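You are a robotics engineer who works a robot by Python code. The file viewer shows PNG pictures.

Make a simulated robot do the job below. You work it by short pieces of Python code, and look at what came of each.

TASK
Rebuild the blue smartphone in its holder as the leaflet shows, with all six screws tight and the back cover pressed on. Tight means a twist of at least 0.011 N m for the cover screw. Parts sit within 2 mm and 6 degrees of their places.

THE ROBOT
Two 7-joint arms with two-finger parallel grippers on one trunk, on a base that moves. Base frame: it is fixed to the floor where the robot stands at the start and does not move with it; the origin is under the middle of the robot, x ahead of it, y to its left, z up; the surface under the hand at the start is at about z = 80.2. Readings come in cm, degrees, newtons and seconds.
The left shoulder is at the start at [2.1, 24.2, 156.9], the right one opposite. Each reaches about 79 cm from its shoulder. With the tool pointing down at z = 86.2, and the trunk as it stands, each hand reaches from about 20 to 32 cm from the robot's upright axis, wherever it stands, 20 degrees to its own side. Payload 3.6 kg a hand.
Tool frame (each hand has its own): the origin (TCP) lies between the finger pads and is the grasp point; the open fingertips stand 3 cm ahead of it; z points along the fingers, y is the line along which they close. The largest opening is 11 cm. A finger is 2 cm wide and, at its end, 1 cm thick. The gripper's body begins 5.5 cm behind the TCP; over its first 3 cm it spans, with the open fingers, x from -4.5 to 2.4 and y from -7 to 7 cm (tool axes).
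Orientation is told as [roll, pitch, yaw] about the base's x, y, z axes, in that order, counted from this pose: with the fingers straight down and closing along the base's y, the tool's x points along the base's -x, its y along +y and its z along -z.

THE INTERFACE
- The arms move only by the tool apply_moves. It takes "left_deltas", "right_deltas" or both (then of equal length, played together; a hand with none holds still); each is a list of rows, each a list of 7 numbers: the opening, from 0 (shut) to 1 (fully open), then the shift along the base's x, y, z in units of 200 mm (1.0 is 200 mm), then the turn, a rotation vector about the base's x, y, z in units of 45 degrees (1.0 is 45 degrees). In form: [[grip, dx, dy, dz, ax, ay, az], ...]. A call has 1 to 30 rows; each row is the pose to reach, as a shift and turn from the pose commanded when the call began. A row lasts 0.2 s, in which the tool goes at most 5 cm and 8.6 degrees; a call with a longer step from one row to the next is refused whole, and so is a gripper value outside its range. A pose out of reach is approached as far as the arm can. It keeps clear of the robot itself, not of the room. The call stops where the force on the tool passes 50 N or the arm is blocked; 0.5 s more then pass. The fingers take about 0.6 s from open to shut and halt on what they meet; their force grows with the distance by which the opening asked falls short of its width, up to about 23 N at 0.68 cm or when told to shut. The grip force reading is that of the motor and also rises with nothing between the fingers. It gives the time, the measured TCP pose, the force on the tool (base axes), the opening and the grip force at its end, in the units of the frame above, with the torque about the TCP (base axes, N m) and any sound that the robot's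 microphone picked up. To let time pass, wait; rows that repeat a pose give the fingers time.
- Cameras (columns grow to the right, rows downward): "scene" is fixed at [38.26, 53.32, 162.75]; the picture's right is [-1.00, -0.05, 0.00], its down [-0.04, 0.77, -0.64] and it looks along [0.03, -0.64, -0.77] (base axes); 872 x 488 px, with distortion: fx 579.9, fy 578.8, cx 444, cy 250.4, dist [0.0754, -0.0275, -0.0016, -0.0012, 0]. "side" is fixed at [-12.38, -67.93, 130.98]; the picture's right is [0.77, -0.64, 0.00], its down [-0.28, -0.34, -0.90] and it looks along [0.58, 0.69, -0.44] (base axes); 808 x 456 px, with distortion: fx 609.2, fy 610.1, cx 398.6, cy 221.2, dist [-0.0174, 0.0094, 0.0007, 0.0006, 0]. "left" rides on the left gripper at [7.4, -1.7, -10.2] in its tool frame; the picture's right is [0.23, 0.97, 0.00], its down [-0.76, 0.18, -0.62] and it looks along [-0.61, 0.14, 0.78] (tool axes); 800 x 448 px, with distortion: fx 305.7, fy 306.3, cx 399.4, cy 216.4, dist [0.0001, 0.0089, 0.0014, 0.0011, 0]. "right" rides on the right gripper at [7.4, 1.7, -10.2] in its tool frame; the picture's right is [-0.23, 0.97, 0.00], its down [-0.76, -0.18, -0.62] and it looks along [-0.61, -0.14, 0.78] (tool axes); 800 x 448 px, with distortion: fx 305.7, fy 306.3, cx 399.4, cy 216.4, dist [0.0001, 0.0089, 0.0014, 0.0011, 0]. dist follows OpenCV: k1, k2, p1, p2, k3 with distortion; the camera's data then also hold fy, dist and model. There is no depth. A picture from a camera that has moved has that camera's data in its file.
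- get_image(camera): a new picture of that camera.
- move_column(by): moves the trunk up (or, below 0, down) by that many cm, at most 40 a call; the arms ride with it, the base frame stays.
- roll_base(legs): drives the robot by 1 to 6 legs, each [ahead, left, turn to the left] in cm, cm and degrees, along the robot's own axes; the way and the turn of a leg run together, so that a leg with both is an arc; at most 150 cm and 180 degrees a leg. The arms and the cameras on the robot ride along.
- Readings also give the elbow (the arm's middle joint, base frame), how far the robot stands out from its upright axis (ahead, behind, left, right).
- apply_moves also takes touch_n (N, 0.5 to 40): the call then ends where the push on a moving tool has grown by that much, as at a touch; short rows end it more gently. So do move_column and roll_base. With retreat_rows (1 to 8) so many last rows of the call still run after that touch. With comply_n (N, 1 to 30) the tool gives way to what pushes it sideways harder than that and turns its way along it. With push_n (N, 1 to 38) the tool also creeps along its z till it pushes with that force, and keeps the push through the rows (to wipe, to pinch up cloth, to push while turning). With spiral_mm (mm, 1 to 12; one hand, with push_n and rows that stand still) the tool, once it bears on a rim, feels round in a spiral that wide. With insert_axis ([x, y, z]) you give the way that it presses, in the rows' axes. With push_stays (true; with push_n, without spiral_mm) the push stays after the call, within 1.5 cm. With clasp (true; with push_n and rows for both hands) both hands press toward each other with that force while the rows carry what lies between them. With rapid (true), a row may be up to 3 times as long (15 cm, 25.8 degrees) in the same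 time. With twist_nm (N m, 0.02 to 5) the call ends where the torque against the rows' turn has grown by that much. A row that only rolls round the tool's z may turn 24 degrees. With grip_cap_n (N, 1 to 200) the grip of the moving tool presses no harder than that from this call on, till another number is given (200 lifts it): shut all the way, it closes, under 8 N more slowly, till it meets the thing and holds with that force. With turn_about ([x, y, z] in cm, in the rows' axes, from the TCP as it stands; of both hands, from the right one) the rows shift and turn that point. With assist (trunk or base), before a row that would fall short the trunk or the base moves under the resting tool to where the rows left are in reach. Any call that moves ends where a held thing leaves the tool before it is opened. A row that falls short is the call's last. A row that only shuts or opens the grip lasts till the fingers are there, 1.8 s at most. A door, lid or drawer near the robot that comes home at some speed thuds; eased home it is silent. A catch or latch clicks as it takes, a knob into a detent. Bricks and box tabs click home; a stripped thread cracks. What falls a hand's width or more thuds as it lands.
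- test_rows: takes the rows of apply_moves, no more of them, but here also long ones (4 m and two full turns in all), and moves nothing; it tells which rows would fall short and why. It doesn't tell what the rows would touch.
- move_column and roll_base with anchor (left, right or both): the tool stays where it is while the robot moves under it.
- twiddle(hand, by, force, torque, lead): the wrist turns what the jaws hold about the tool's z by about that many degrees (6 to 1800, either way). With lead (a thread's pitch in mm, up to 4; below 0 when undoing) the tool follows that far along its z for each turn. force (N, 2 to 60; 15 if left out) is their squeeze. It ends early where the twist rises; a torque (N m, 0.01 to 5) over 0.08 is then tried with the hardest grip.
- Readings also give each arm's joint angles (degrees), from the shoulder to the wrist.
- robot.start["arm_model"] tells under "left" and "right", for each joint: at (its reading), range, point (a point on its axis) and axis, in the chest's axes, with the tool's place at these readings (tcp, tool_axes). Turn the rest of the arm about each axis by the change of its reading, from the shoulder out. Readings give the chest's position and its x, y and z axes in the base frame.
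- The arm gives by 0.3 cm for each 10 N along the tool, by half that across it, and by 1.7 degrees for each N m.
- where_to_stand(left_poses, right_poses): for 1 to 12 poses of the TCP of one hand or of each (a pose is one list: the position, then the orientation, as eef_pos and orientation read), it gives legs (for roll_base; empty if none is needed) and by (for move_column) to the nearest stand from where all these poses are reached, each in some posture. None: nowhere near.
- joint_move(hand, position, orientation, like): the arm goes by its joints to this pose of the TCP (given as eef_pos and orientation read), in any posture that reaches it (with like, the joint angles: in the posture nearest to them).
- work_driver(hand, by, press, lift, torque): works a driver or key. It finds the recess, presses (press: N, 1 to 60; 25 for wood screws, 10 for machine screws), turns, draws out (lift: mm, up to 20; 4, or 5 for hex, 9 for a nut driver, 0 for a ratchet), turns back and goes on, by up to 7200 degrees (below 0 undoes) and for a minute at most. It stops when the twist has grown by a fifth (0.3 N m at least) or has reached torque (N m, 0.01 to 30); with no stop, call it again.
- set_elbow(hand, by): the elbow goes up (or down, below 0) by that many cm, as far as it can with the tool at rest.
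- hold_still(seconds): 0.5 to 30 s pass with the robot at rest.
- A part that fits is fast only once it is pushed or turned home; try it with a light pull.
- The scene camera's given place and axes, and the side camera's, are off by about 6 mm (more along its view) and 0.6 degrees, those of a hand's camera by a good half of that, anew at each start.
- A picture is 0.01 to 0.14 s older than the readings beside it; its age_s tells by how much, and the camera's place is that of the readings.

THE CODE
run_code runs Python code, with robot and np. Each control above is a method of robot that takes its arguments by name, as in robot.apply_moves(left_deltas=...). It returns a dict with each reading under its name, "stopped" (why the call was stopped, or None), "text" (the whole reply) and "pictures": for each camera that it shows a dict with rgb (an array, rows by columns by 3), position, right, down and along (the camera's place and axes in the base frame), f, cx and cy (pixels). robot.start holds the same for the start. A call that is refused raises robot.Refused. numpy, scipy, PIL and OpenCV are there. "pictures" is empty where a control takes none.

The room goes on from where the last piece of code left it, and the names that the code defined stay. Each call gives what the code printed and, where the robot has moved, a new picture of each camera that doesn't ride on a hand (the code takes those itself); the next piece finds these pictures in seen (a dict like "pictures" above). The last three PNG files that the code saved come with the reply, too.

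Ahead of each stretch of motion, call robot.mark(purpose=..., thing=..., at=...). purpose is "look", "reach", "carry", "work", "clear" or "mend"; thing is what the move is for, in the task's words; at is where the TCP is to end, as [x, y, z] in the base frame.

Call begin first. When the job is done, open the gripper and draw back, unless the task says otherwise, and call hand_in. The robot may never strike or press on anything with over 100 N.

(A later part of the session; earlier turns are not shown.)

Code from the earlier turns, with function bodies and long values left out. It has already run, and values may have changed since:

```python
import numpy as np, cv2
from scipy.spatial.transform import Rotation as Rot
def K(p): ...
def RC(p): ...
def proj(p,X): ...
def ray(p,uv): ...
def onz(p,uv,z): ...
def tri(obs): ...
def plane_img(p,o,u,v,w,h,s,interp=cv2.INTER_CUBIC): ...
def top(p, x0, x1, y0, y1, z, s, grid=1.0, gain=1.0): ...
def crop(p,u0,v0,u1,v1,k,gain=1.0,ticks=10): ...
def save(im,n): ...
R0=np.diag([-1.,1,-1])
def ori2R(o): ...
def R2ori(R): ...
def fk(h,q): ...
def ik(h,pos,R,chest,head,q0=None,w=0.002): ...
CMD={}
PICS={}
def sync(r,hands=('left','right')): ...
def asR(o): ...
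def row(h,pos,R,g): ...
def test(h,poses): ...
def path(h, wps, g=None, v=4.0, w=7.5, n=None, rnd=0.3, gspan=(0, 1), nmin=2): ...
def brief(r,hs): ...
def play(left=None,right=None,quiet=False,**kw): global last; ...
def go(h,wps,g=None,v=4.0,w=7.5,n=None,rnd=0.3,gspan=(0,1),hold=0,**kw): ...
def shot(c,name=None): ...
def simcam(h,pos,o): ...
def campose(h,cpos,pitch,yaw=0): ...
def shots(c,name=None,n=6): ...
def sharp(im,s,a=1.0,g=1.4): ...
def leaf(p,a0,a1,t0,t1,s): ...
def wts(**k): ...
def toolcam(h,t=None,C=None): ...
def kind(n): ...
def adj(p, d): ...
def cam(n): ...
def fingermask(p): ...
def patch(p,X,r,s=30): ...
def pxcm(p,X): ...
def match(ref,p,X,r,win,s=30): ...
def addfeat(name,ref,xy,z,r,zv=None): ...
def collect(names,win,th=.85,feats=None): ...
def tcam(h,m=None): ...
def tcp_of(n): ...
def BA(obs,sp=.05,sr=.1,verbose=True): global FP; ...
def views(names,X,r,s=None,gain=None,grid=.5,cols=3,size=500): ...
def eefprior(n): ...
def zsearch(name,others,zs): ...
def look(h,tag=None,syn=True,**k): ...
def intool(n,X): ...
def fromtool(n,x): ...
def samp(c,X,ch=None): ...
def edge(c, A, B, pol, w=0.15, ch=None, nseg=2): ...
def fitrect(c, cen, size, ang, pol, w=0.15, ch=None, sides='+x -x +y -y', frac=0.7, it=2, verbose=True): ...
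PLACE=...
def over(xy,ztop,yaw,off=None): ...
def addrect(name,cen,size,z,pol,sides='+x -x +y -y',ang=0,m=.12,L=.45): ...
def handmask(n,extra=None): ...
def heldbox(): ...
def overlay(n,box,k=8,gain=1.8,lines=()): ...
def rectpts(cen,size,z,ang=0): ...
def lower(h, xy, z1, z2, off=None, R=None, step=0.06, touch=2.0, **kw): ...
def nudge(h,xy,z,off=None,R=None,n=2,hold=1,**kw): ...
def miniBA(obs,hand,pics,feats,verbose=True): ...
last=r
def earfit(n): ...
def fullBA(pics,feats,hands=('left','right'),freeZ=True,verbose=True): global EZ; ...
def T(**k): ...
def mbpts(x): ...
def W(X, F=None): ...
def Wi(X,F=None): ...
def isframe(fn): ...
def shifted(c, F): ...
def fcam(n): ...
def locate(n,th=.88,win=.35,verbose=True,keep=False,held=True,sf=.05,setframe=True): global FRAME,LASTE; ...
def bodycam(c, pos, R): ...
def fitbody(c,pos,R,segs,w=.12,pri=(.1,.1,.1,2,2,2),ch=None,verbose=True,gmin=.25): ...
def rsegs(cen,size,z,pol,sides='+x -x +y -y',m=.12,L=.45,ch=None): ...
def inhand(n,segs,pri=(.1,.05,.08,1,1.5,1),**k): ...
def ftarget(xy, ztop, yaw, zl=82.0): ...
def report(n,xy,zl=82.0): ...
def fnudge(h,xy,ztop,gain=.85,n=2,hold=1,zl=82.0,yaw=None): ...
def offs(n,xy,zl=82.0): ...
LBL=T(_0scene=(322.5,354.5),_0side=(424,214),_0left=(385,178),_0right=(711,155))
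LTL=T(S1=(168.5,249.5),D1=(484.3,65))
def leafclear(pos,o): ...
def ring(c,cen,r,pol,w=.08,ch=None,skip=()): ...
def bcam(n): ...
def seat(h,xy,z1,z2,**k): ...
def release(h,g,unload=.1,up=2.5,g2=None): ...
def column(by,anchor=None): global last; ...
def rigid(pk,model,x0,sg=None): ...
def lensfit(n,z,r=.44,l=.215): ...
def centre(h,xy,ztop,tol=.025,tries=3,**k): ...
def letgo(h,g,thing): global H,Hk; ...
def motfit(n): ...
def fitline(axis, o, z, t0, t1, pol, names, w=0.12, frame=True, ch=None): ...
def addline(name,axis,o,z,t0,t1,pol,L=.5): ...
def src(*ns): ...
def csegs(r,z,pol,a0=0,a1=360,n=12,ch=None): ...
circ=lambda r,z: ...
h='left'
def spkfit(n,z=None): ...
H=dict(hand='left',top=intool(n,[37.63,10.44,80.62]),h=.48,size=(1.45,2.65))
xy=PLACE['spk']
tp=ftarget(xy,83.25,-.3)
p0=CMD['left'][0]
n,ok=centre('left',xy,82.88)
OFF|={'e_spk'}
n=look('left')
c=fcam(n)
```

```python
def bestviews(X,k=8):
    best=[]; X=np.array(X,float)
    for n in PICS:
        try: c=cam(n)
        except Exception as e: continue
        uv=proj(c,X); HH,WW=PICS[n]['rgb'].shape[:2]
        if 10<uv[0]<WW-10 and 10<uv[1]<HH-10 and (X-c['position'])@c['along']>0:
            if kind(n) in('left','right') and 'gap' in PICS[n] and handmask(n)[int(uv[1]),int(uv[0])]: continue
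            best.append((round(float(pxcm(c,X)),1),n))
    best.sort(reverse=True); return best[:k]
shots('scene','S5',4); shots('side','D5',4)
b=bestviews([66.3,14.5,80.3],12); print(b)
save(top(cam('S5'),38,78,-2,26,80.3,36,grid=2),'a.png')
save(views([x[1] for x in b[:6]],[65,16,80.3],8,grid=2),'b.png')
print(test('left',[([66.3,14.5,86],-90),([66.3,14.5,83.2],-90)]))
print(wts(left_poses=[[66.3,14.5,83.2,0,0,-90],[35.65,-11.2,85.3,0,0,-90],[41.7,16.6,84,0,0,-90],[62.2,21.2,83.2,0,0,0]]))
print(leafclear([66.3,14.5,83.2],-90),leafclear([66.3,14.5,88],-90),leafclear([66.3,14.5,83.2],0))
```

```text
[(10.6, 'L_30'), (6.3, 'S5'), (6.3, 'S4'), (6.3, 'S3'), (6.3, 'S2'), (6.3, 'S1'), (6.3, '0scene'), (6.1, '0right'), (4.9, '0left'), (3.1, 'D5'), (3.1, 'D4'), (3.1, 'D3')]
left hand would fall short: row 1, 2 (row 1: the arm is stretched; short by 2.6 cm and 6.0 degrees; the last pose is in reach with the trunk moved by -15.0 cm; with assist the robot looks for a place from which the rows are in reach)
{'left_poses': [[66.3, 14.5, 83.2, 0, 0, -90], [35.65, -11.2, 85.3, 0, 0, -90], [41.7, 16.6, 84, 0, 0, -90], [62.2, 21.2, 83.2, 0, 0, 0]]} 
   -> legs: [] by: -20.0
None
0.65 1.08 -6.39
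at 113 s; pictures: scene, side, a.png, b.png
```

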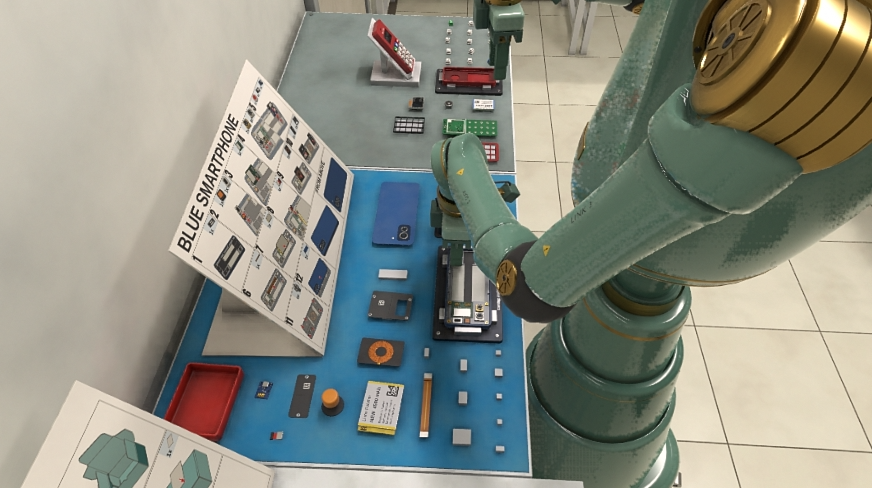

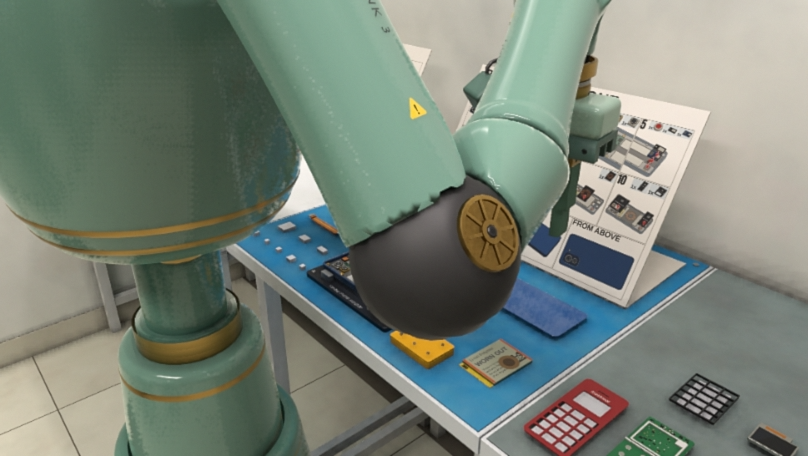

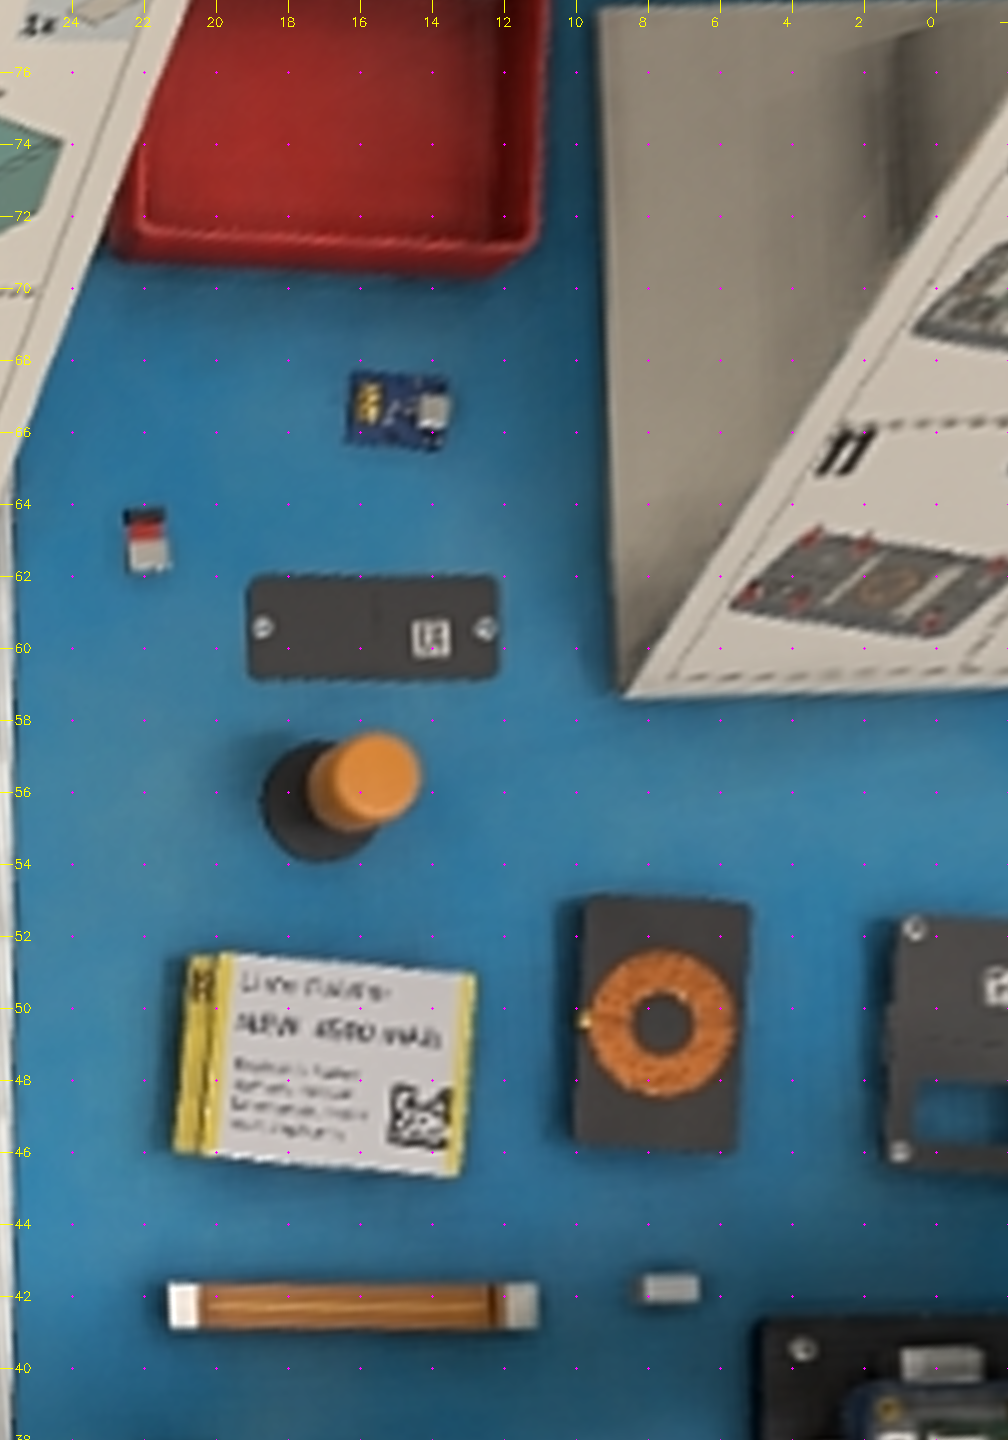

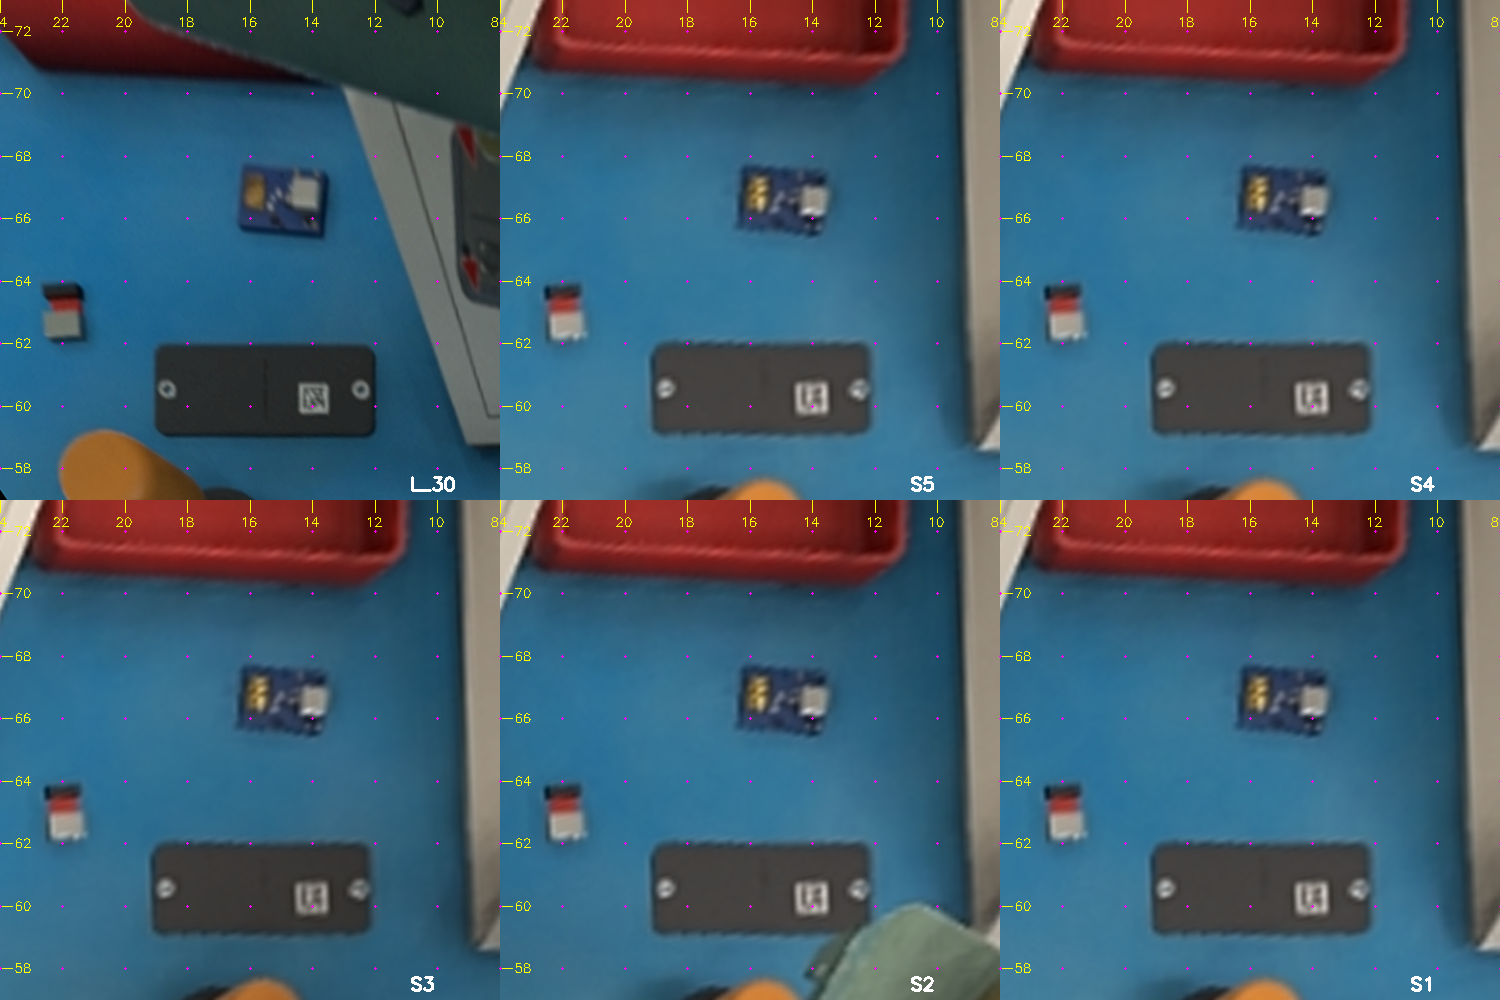

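```python
print(test('left',[([38,-11.1,89],0),([46,5,92],-50),([56,15.2,92],-94)]))
print(leafclear([56,15.2,92],-94),leafclear([62,15.2,92],-94),leafclear([66.6,15.25,86],-94),leafclear([66.6,15.25,83.2],-94))
robot.mark(purpose='reach',thing='USB board',at=[66.6,15.25,83.2])
r=go('left',[([38,-11.0,89.5],0),([45,5,92],-50),([56,15.3,92],-94)],g=.28)
column(-16,'left')
print(last['text'])
print(test('left',[([63,15.3,89],-94),([66.6,15.25,86],-94),([66.6,15.25,83.15],-94)]))
```

```text
every row is in reach
5.19 1.29 1.36 1.36
  left t 117.1 pos [56.15, 15.25, 91.83] ori [-0.2, -0.2, -93.7] F [-0.6, -0.1, 0.3] gap 3.04 gF 0.0 q [39, 40, -61, 79, 80, -88, -22]
  >> left joints allow a turn about the tool's z of: [150.0, -200.0]
  left t 120.0 pos [56.19, 15.25, 91.86] ori [-0.1, 0.0, -93.6] F [0.5, 0.7, -0.7] gap 3.04 gF 0.0 q [54, 55, -59, 108, 103, -112, 1]
  right t 120.0 pos [32.18, -36.12, 91.0] ori [0.1, 0.3, 10.2] F [0.0, -0.1, -0.1] gap 3.32 gF 0.1 q [9, 37, -18, 135, 149, 163, 127]
[11.27, -5.17, 123.92] [38.95, 38.42, 111.23] [8.28, -48.01, 98.54]
time_s: 120.0
left_eef_pos: [56.19, 15.25, 91.86]
left_orientation: [-0.1, 0.0, -93.6]
left_force: [0.5, 0.7, -0.7]
left_ft_torque: [0.01, 0.05, -0.01]
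left_finger_gap: 3.04
left_grip_force: 0.0
left_joint angles: [53.7, 55.1, -59.2, 108.2, 103.2, -111.8, 1.3]
left_elbow: [38.95, 38.42, 111.23]
right_eef_pos: [32.18, -36.12, 91.0]
right_orientation: [0.1, 0.3, 10.2]
right_force: [0.0, -0.1, -0.1]
right_ft_torque: [-0.01, 0.05, -0.02]
right_finger_gap: 3.32
right_grip_force: 0.1
right_joint angles: [9.0, 37.4, -17.5, 135.0, 148.8, 163.4, 126.8]
right_elbow: [8.28, -48.01, 98.54]
trunk travel left (down, up): [-35.2, 41.2]
robot x, y, heading: [7.84, -4.17, -12.1]
stands out: [49.3, 31.4, 55.9, 49.8]
chest position: [11.27, -5.17, 123.92]
chest axes: [[0.9722, -0.2091, -0.1057], [0.2102, 0.9776, 0.0], [0.1033, -0.0222, 0.9944]]
every row is in reach
at 120 s; pictures: scene, side
```

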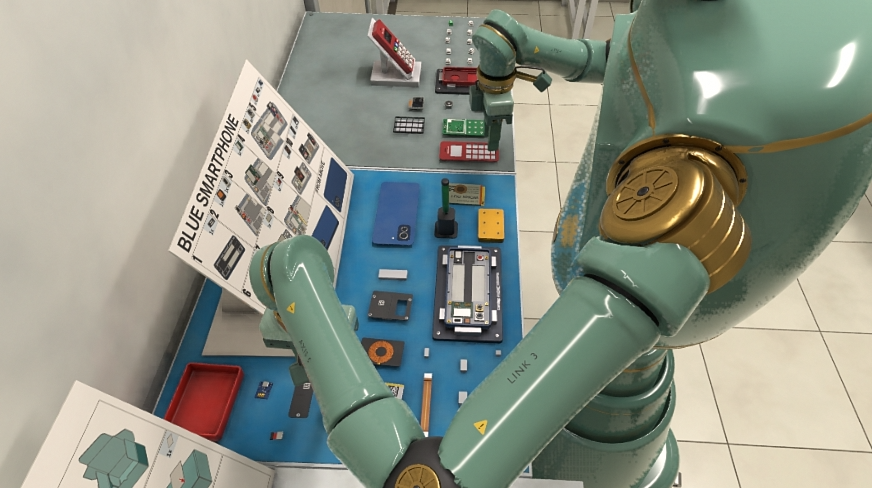

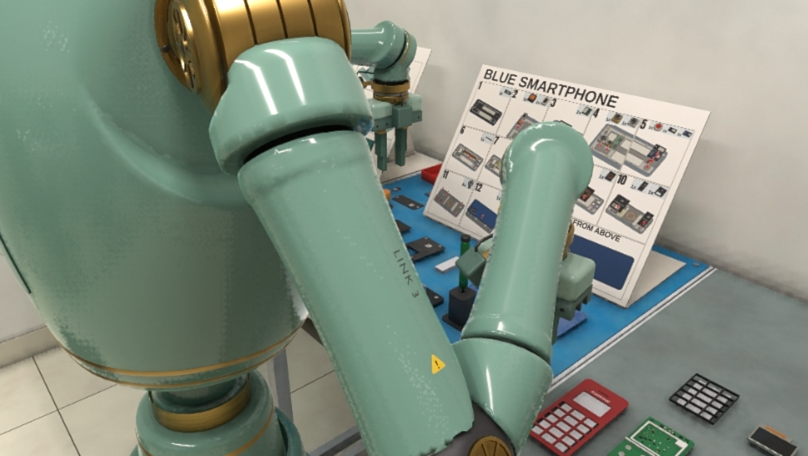

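```python
n=look('left')
save(np.clip(PICS[n]['rgb']*1.5,0,255).astype(np.uint8),'b.png')
save(top(cam(n),52,70,9,24,80.3,64,grid=1,gain=1.5),'a.png')
```

```text
L_57 TCP [56.132 15.276 91.948] [-0.11, -0.06, -93.61] read [56.19 15.25 91.86] cmd [56.19 15.25 91.86] feat 10+0 med 0.53 max 0.91
at 120 s; pictures: b.png, a.png
```

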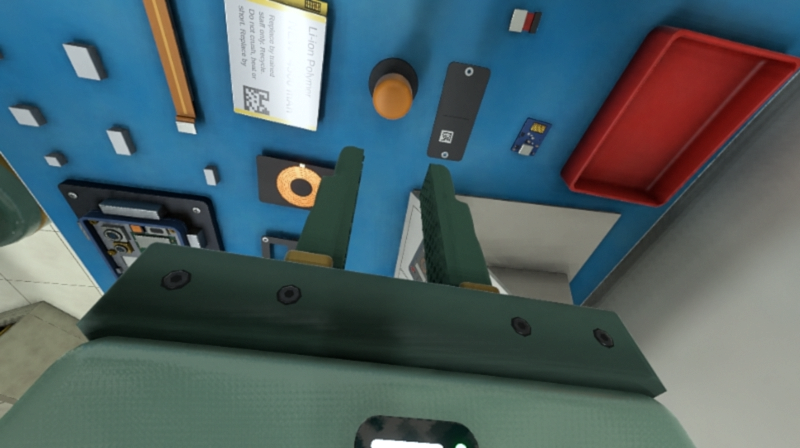

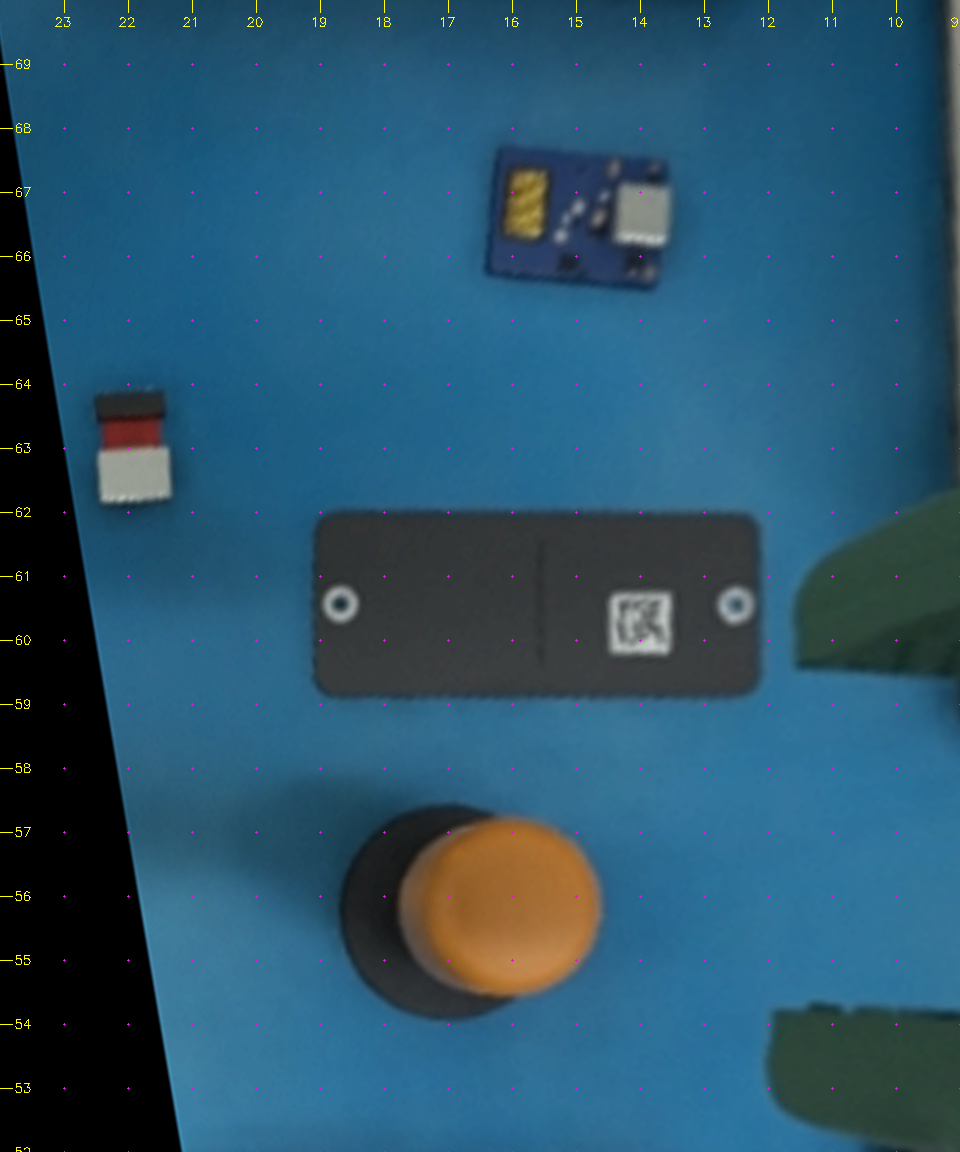

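```python
print(LBL,LTL)
pk={}
for nm,xy0,r0 in (('bh1',(60.55,18.68),.26),('bh2',(60.55,12.5),.26)):
    pk={}
    for m in ('L_30','L_57','S5'):
        cc=ring(cam(m),[*xy0,80.24],r0,-1,w=.12); pk[m]=proj(cam(m),cc[0])
    X=T(**pk); addfeat(nm,'L_57',onz(cam('L_57'),pk['L_57'],X[2])[:2],X[2],.42)
addfeat('bpq','L_57',(60.27,14.0),80.24,.7,80.3)
r=go('left',[([65.5,15.35,89],-94.5),([66.63,15.3,84.7],-94.5)],hold=1,g=.27)
n=look('left')
save(np.clip(PICS[n]['rgb']*1.5,0,255).astype(np.uint8),'b.png')
save(views([n],[66.6,15,80.25],2.5,size=900,cols=1),'a.png')
```

```text
[58.64186393  8.80493045 80.62494882] [ 73.72894502   8.99754815 106.40409694]
[60.57 18.68 80.27] [[-0.0, -0.0], [-0.0, -0.1], [-0.0, -0.0]]
[60.56 12.48 80.26] [[0.0, -0.0], [0.0, 0.1], [0.0, 0.0]]
  left t 121.9 pos [66.52, 15.27, 84.66] ori [-0.2, 0.0, -94.5] F [-0.6, 0.1, 0.0] gap 3.04 gF 0.1 q [55, 38, -57, 71, 91, -102, -26]
  >> left joints allow a turn about the tool's z of: [140.0, -190.0]
L_58 TCP [66.536 15.267 84.681] [-0.15, -0.05, -94.58] read [66.52 15.27 84.66] cmd [66.63 15.3  84.7 ] feat 3+0 med 0.10 max 0.34
at 122 s; pictures: scene, side, b.png, a.png
```

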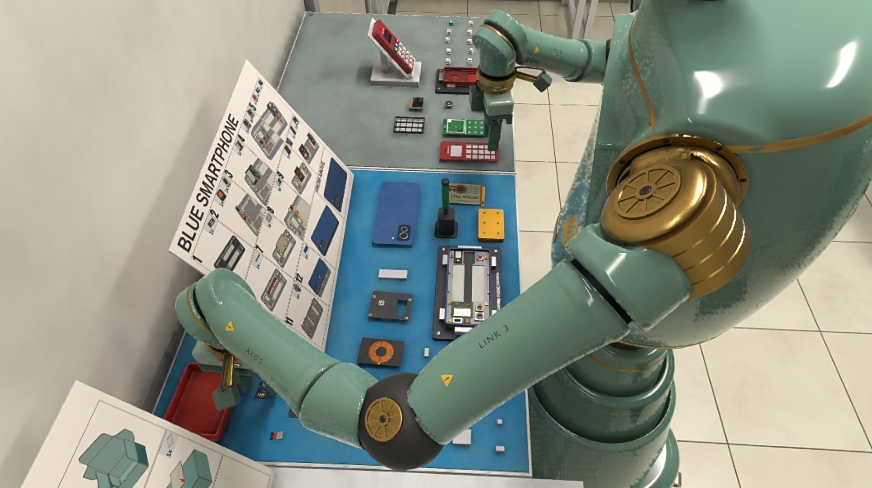

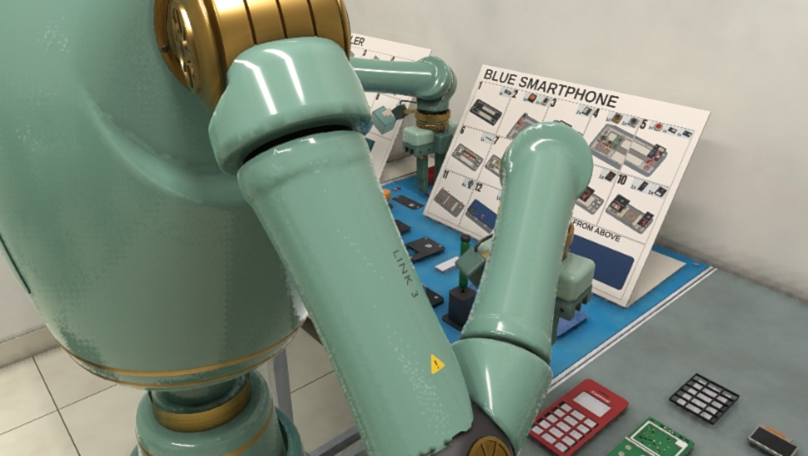

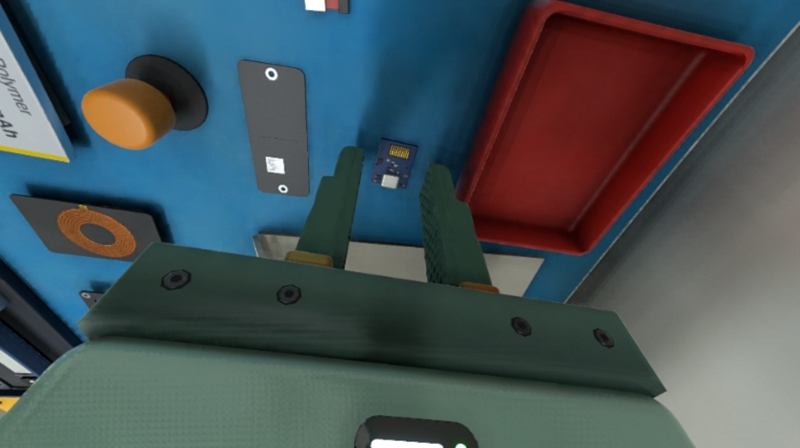

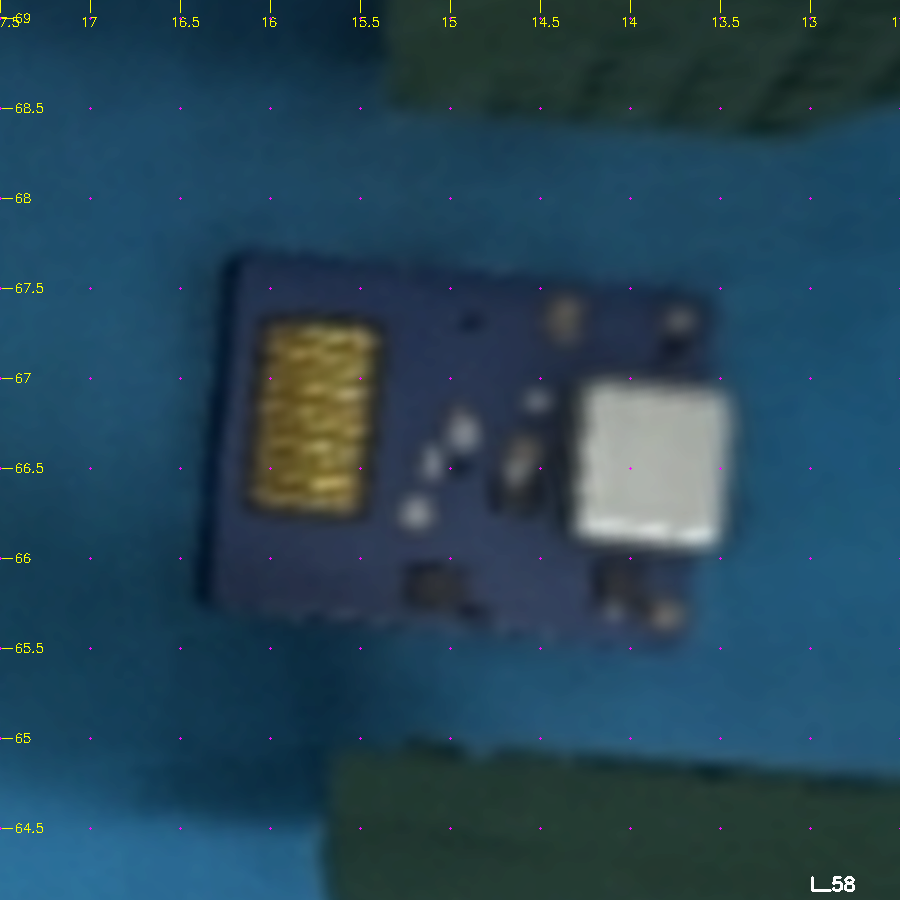

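```python
RB=np.array([1.,-1.5,.3])
for lab,cen0,sz0,z,pol,ch in (('pcb',(66.6,14.93),(1.95,2.65),80.27,-1,[1,-1,0]),('sock',(66.78,15.75),(1.05,.6),80.3,-1,[1,.5,-1]),('port',(66.55,14.0),(.88,.82),80.55,-1,None)):
    pk={}; print(lab)
    for m in ('L_30','L_57','L_58'):
        cen,sz,an=fitrect(cam(m),[*cen0,z],sz0,-4.5,pol,ch=ch,frac=.6); pk[m]=proj(cam(m),cen)
    T(**pk)
```

```text
pcb
rect [66.593 14.932 80.27 ] [2.128 2.775] -6.19 res 0.01
rect [66.591 14.883 80.27 ] [2.061 2.698] -7.19 res 0.016
rect [66.58  14.859 80.27 ] [2.02  2.771] -10.68 res 0.09
[66.57 14.9  80.31] [[-0.1, 0.2], [-0.0, 0.0], [-0.2, -0.3]]
sock
rect [66.881 15.848 80.3  ] [1.058 0.596] -5.5 res 0.016
rect [66.817 15.78  80.3  ] [1.016 0.565] -5.52 res 0.008
rect [66.777 15.787 80.3  ] [1.017 0.581] -5.22 res 0.002
[66.79 15.8  80.36] [[0.2, -0.2], [0.0, -0.0], [0.2, 0.3]]
port
rect [66.512 14.049 80.55 ] [0.902 0.853] -0.44 res 0.031
rect [66.515 14.058 80.55 ] [0.898 0.8  ] -4.68 res 0.006
rect [66.5  14.06 80.55] [0.837 0.783] -4.49 res 0.002
[66.51 14.06 80.55] [[0.1, -0.0], [-0.1, 0.0], [0.2, 0.1]]
at 122 s; pictures: none, as the robot has not moved
```

```python
addfeat('usk','L_58',(66.78,15.79),80.36,.6); addfeat('upt','L_58',(66.5,14.06),80.55,.55)
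r=go('left',[([66.62,15.25,83.27],-95)],n=4,hold=2)
n=look('left')
```

```text
left t 123.1 pos [66.66, 15.29, 83.39] ori [-0.2, 0.0, -95.2] F [0.3, -0.8, 0.4] gap 3.04 gF 0.0 q [55, 37, -57, 68, 89, -100, -28]
  >> left_mean force: [0.11, 0.14, 0.03]
  >> right_mean force: [0.24, -0.09, -0.07]
  >> left joints allow a turn about the tool's z of: [140.0, -200.0]
L_59 TCP [66.686 15.297 83.263] [-0.14, -0.02, -95.18] read [66.66 15.29 83.39] cmd [66.62 15.25 83.27] feat 5+0 med 0.24 max 0.59
at 123 s; pictures: scene, side
```

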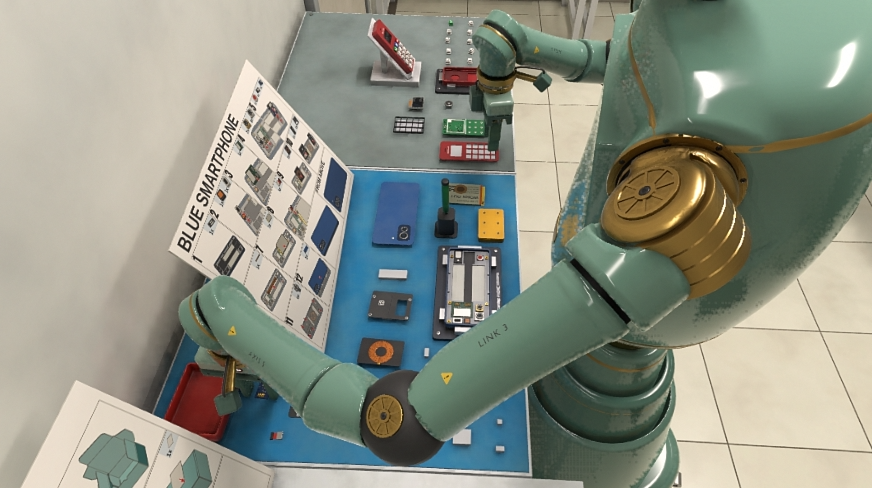

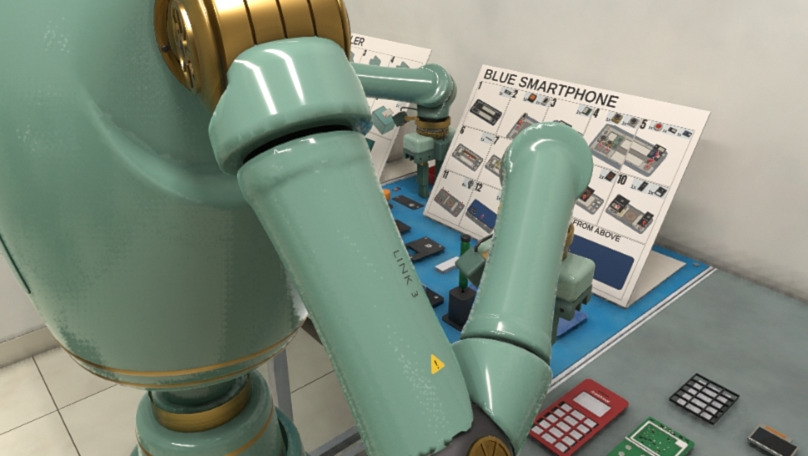

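```python
r=go('left',[([66.63,15.28,83.16],-95.1)],n=2,hold=2)
n=look('left')
```

```text
left t 124.0 pos [66.65, 15.16, 83.08] ori [0.3, 0.1, -95.1] F [2.0, -0.2, 1.0] gap 3.04 gF 0.0 q [54, 37, -57, 69, 88, -100, -28]
  >> left_mean force: [0.6, 0.69, 0.69]
  >> right_mean force: [-0.05, 0.11, 0.43]
  >> left joints allow a turn about the tool's z of: [140.0, -200.0]
L_60 TCP [66.562 15.265 83.186] [0.35, 0.04, -95.18] read [66.65 15.16 83.08] cmd [66.63 15.28 83.16] feat 5+0 med 0.28 max 0.61
at 124 s; pictures: scene, side
```

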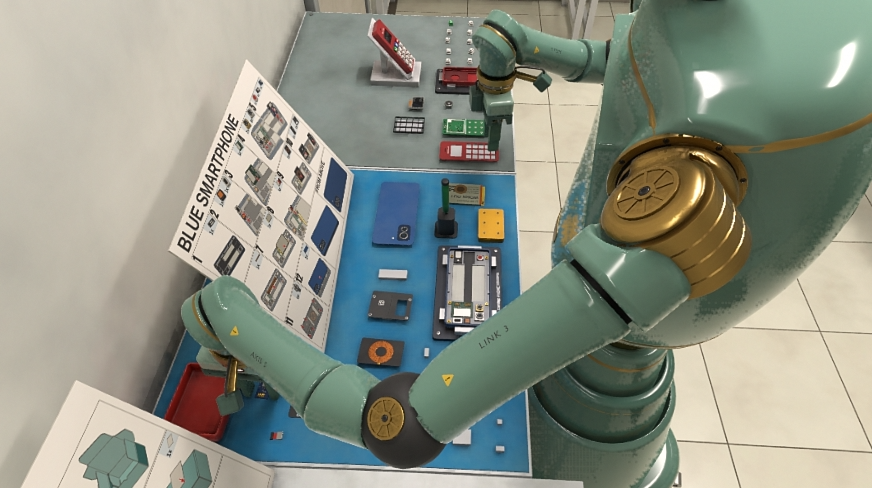

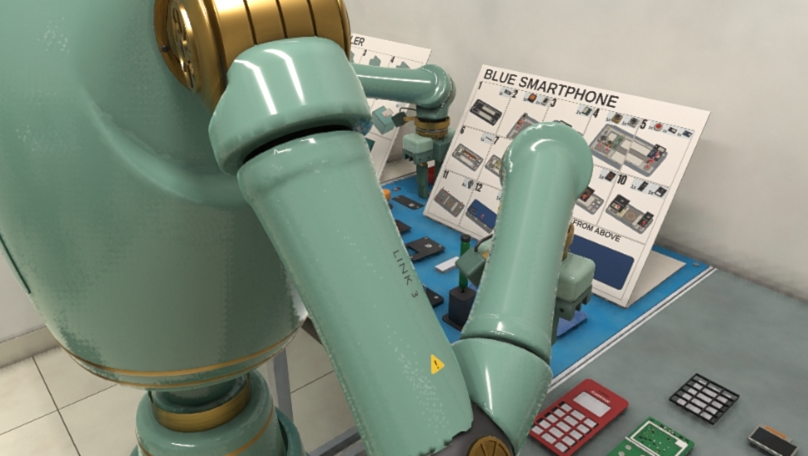

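```python
r=play(left=[(CMD[h][0],CMD[h][1],0.0)],grip_cap_n=8)
OFF|={'usk','upt'}
n=look(h)
def hcam(n,yaw):
    # camera in tool-fixed axes that equal the base axes when the tool stands at this yaw
    return bodycam(tcam(kind(n)) | {'rgb':PICS[n]['rgb']},np.zeros(3),asR(yaw).T)
def usbfit(c,cen,ang=0):
    cen=np.array(cen,float); Rz=Rot.from_euler('z',ang,degrees=True).as_matrix()
    a,_,an=fitrect(c,cen+Rz@[.115,.863,.09],(1.02,.58),ang,-1,ch=[1,.5,-1],frac=.6)
    b,_,bn=fitrect(c,cen+Rz@[-.012,-.895,.28],(.84,.785),ang,-1,frac=.6)
    d=a-b; ang=np.degrees(np.arctan2(-d[0],d[1])-np.arctan2(-.127,1.758)); Rz=Rot.from_euler('z',ang,degrees=True).as_matrix()
    cen=(a+b)/2-Rz@[.0515,-.016,.185]; print('usb centre',cen.round(3),'yaw',ang.round(2),'len',np.linalg.norm(d[:2]).round(3),'(1.763)'); return cen,ang
cen,an=usbfit(cam(n),[66.58,14.95,80.27],-5)
H=dict(hand='left',top=intool(n,cen),h=.11,size=(2.65,1.95)); print(H)
usbfit(hcam(n,-90),asR(-90)@H['top'])
save(views([n],[66.6,15,80.25],2.5,size=900,cols=1),'a.png')
```

```text
left t 125.2 pos [66.68, 15.16, 83.06] ori [0.1, -0.1, -95.0] F [-1.1, 0.1, 0.7] gap 1.97 gF 6.3 q [54, 37, -57, 69, 89, -100, -28]
  >> left_mean force: [-0.36, -0.08, 1.52]
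  >> right_mean force: [0.14, 0.07, -0.26]
  >> left joints allow a turn about the tool's z of: [140.0, -200.0]
L_61 TCP [66.59  15.282 83.199] [0.06, -0.04, -95.11] read [66.68 15.16 83.06] cmd [66.56 15.26 83.19] feat 3+0 med 0.34 max 0.35
rect [66.751 15.789 80.36 ] [0.998 0.58 ] -5.45 res 0.004
rect [66.483 14.03  80.55 ] [0.849 0.773] -3.31 res 0.004
usb centre [66.567 14.929 80.27 ] yaw -4.5 len 1.779 (1.763)
{'hand': 'left', 'top': array([-0.35140477,  0.00524352,  2.92937282]), 'h': 0.11, 'size': (2.65, 1.95)}
rect [ 0.112  0.521 -2.839] [0.998 0.579] -0.32 res 0.004
rect [ 0.003 -1.255 -2.649] [0.849 0.772] 1.8 res 0.004
usb centre [ 0.005 -0.351 -2.929] yaw 0.61 len 1.779 (1.763)
at 125 s; pictures: scene, side, a.png
```

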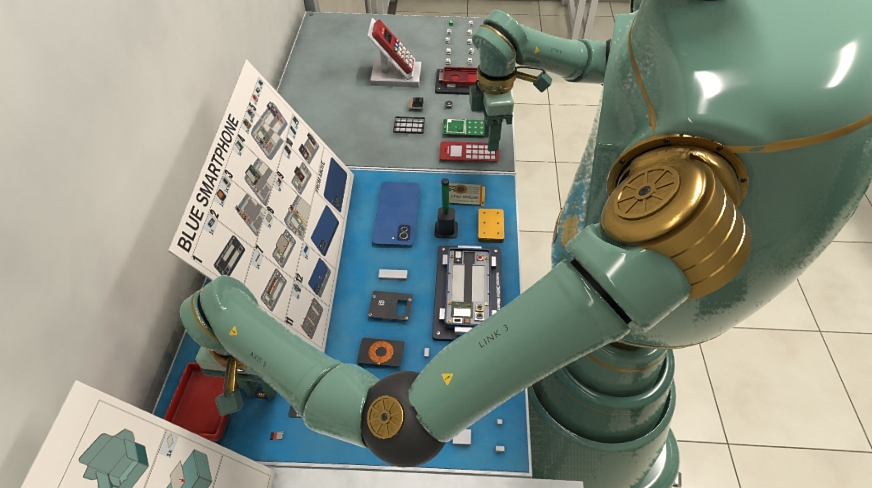

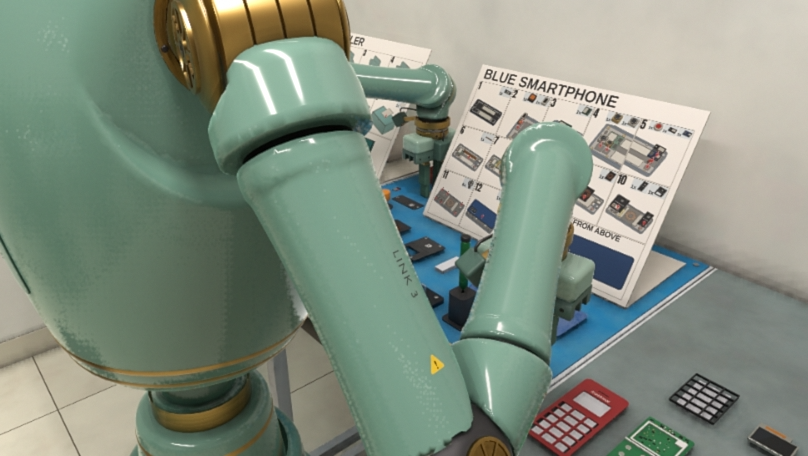

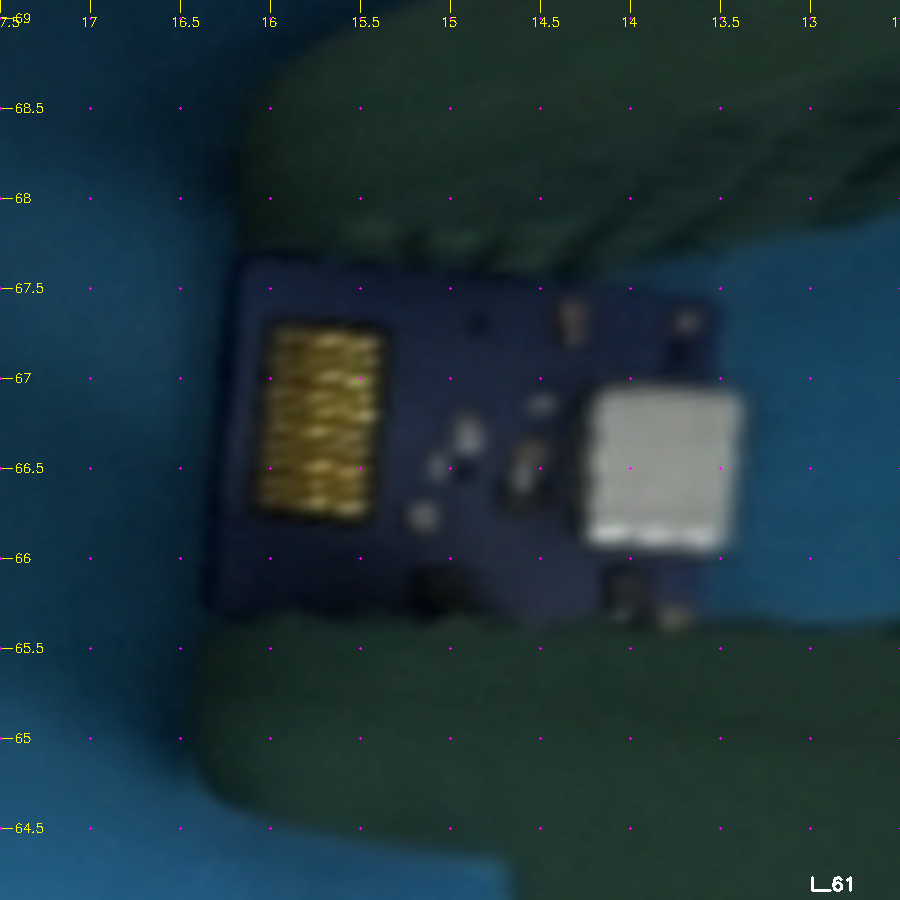

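```python
xy=PLACE['usb']; print(xy)
tp=ftarget(xy,82.9,-90.3); print(tp[0])
p0=CMD['left'][0]
wps=[(p0+[-.3,.2,5.3],None),([55,14.5,89],-93),(tp[0]+[.3,.8,2.2],tp[1]),(tp[0],tp[1])]
pp=path('left',wps); print(len(pp),min(leafclear(p,R) for p,R,g in pp))
print(test('left',wps))
```

```text
(35.655, -11.185)
[ 35.68482204 -10.82308992  85.83001179]
16 1.21
Traceback (most recent call last):
  File "code109", line 6, in <module>
    print(test('left',wps))
          ~~~~^^^^^^^^^^^^
numpy.linalg.LinAlgError: SVD did not converge
at 125 s; pictures: none, as the robot has not moved
```

```python
wps[0]=(wps[0][0],CMD['left'][1])
t_=test('left',wps); print(t_)
if t_.startswith('every'):
    robot.mark(purpose='carry',thing='USB board',at=[35.69,-10.82,85.4])
    r=go('left',wps,hold=1)
    n=look('left'); usbfit(hcam(n,-90),asR(-90)@H['top']); report(n,xy)
    save(np.clip(PICS[n]['rgb']*1.8,0,255).astype(np.uint8),'b.png')
    save(top(fcam(n),32.5,39,-13.5,-8,82.9,150,gain=1.8,grid=.5),'a.png')
```

```text
every row is in reach
  left t 128.8 pos [35.63, -10.79, 85.74] ori [0.4, 0.1, -90.5] F [-0.1, 0.1, -0.1] gap 1.95 gF 6.9 q [52, 13, -86, 112, 90, -123, 58]
  >> left joints allow a turn about the tool's z of: [230.0, -110.0]
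L_62 TCP [ 35.604 -10.752  85.789] [0.39, 0.18, -90.52] read [ 35.63 -10.79  85.74] cmd [ 35.68 -10.82  85.83] feat 10+1 med 0.51 max 0.86 | edges 43 med 0.09 | frame [ 0.024 -0.002 -0.002  0.     0.018 -0.018]
rect [ 0.114  0.522 -2.839] [1.001 0.571] 0.02 res 0.005
rect [ 0.004 -1.251 -2.649] [0.811 0.764] 1.47 res 0.006
usb centre [ 0.007 -0.349 -2.929] yaw 0.58 len 1.776 (1.763)
part top (frame) [ 35.604 -11.093  82.861] off [-0.051  0.092] ori (frame) [  0.41   0.18 -90.5 ]
at 129 s; pictures: scene, side, b.png, a.png
```

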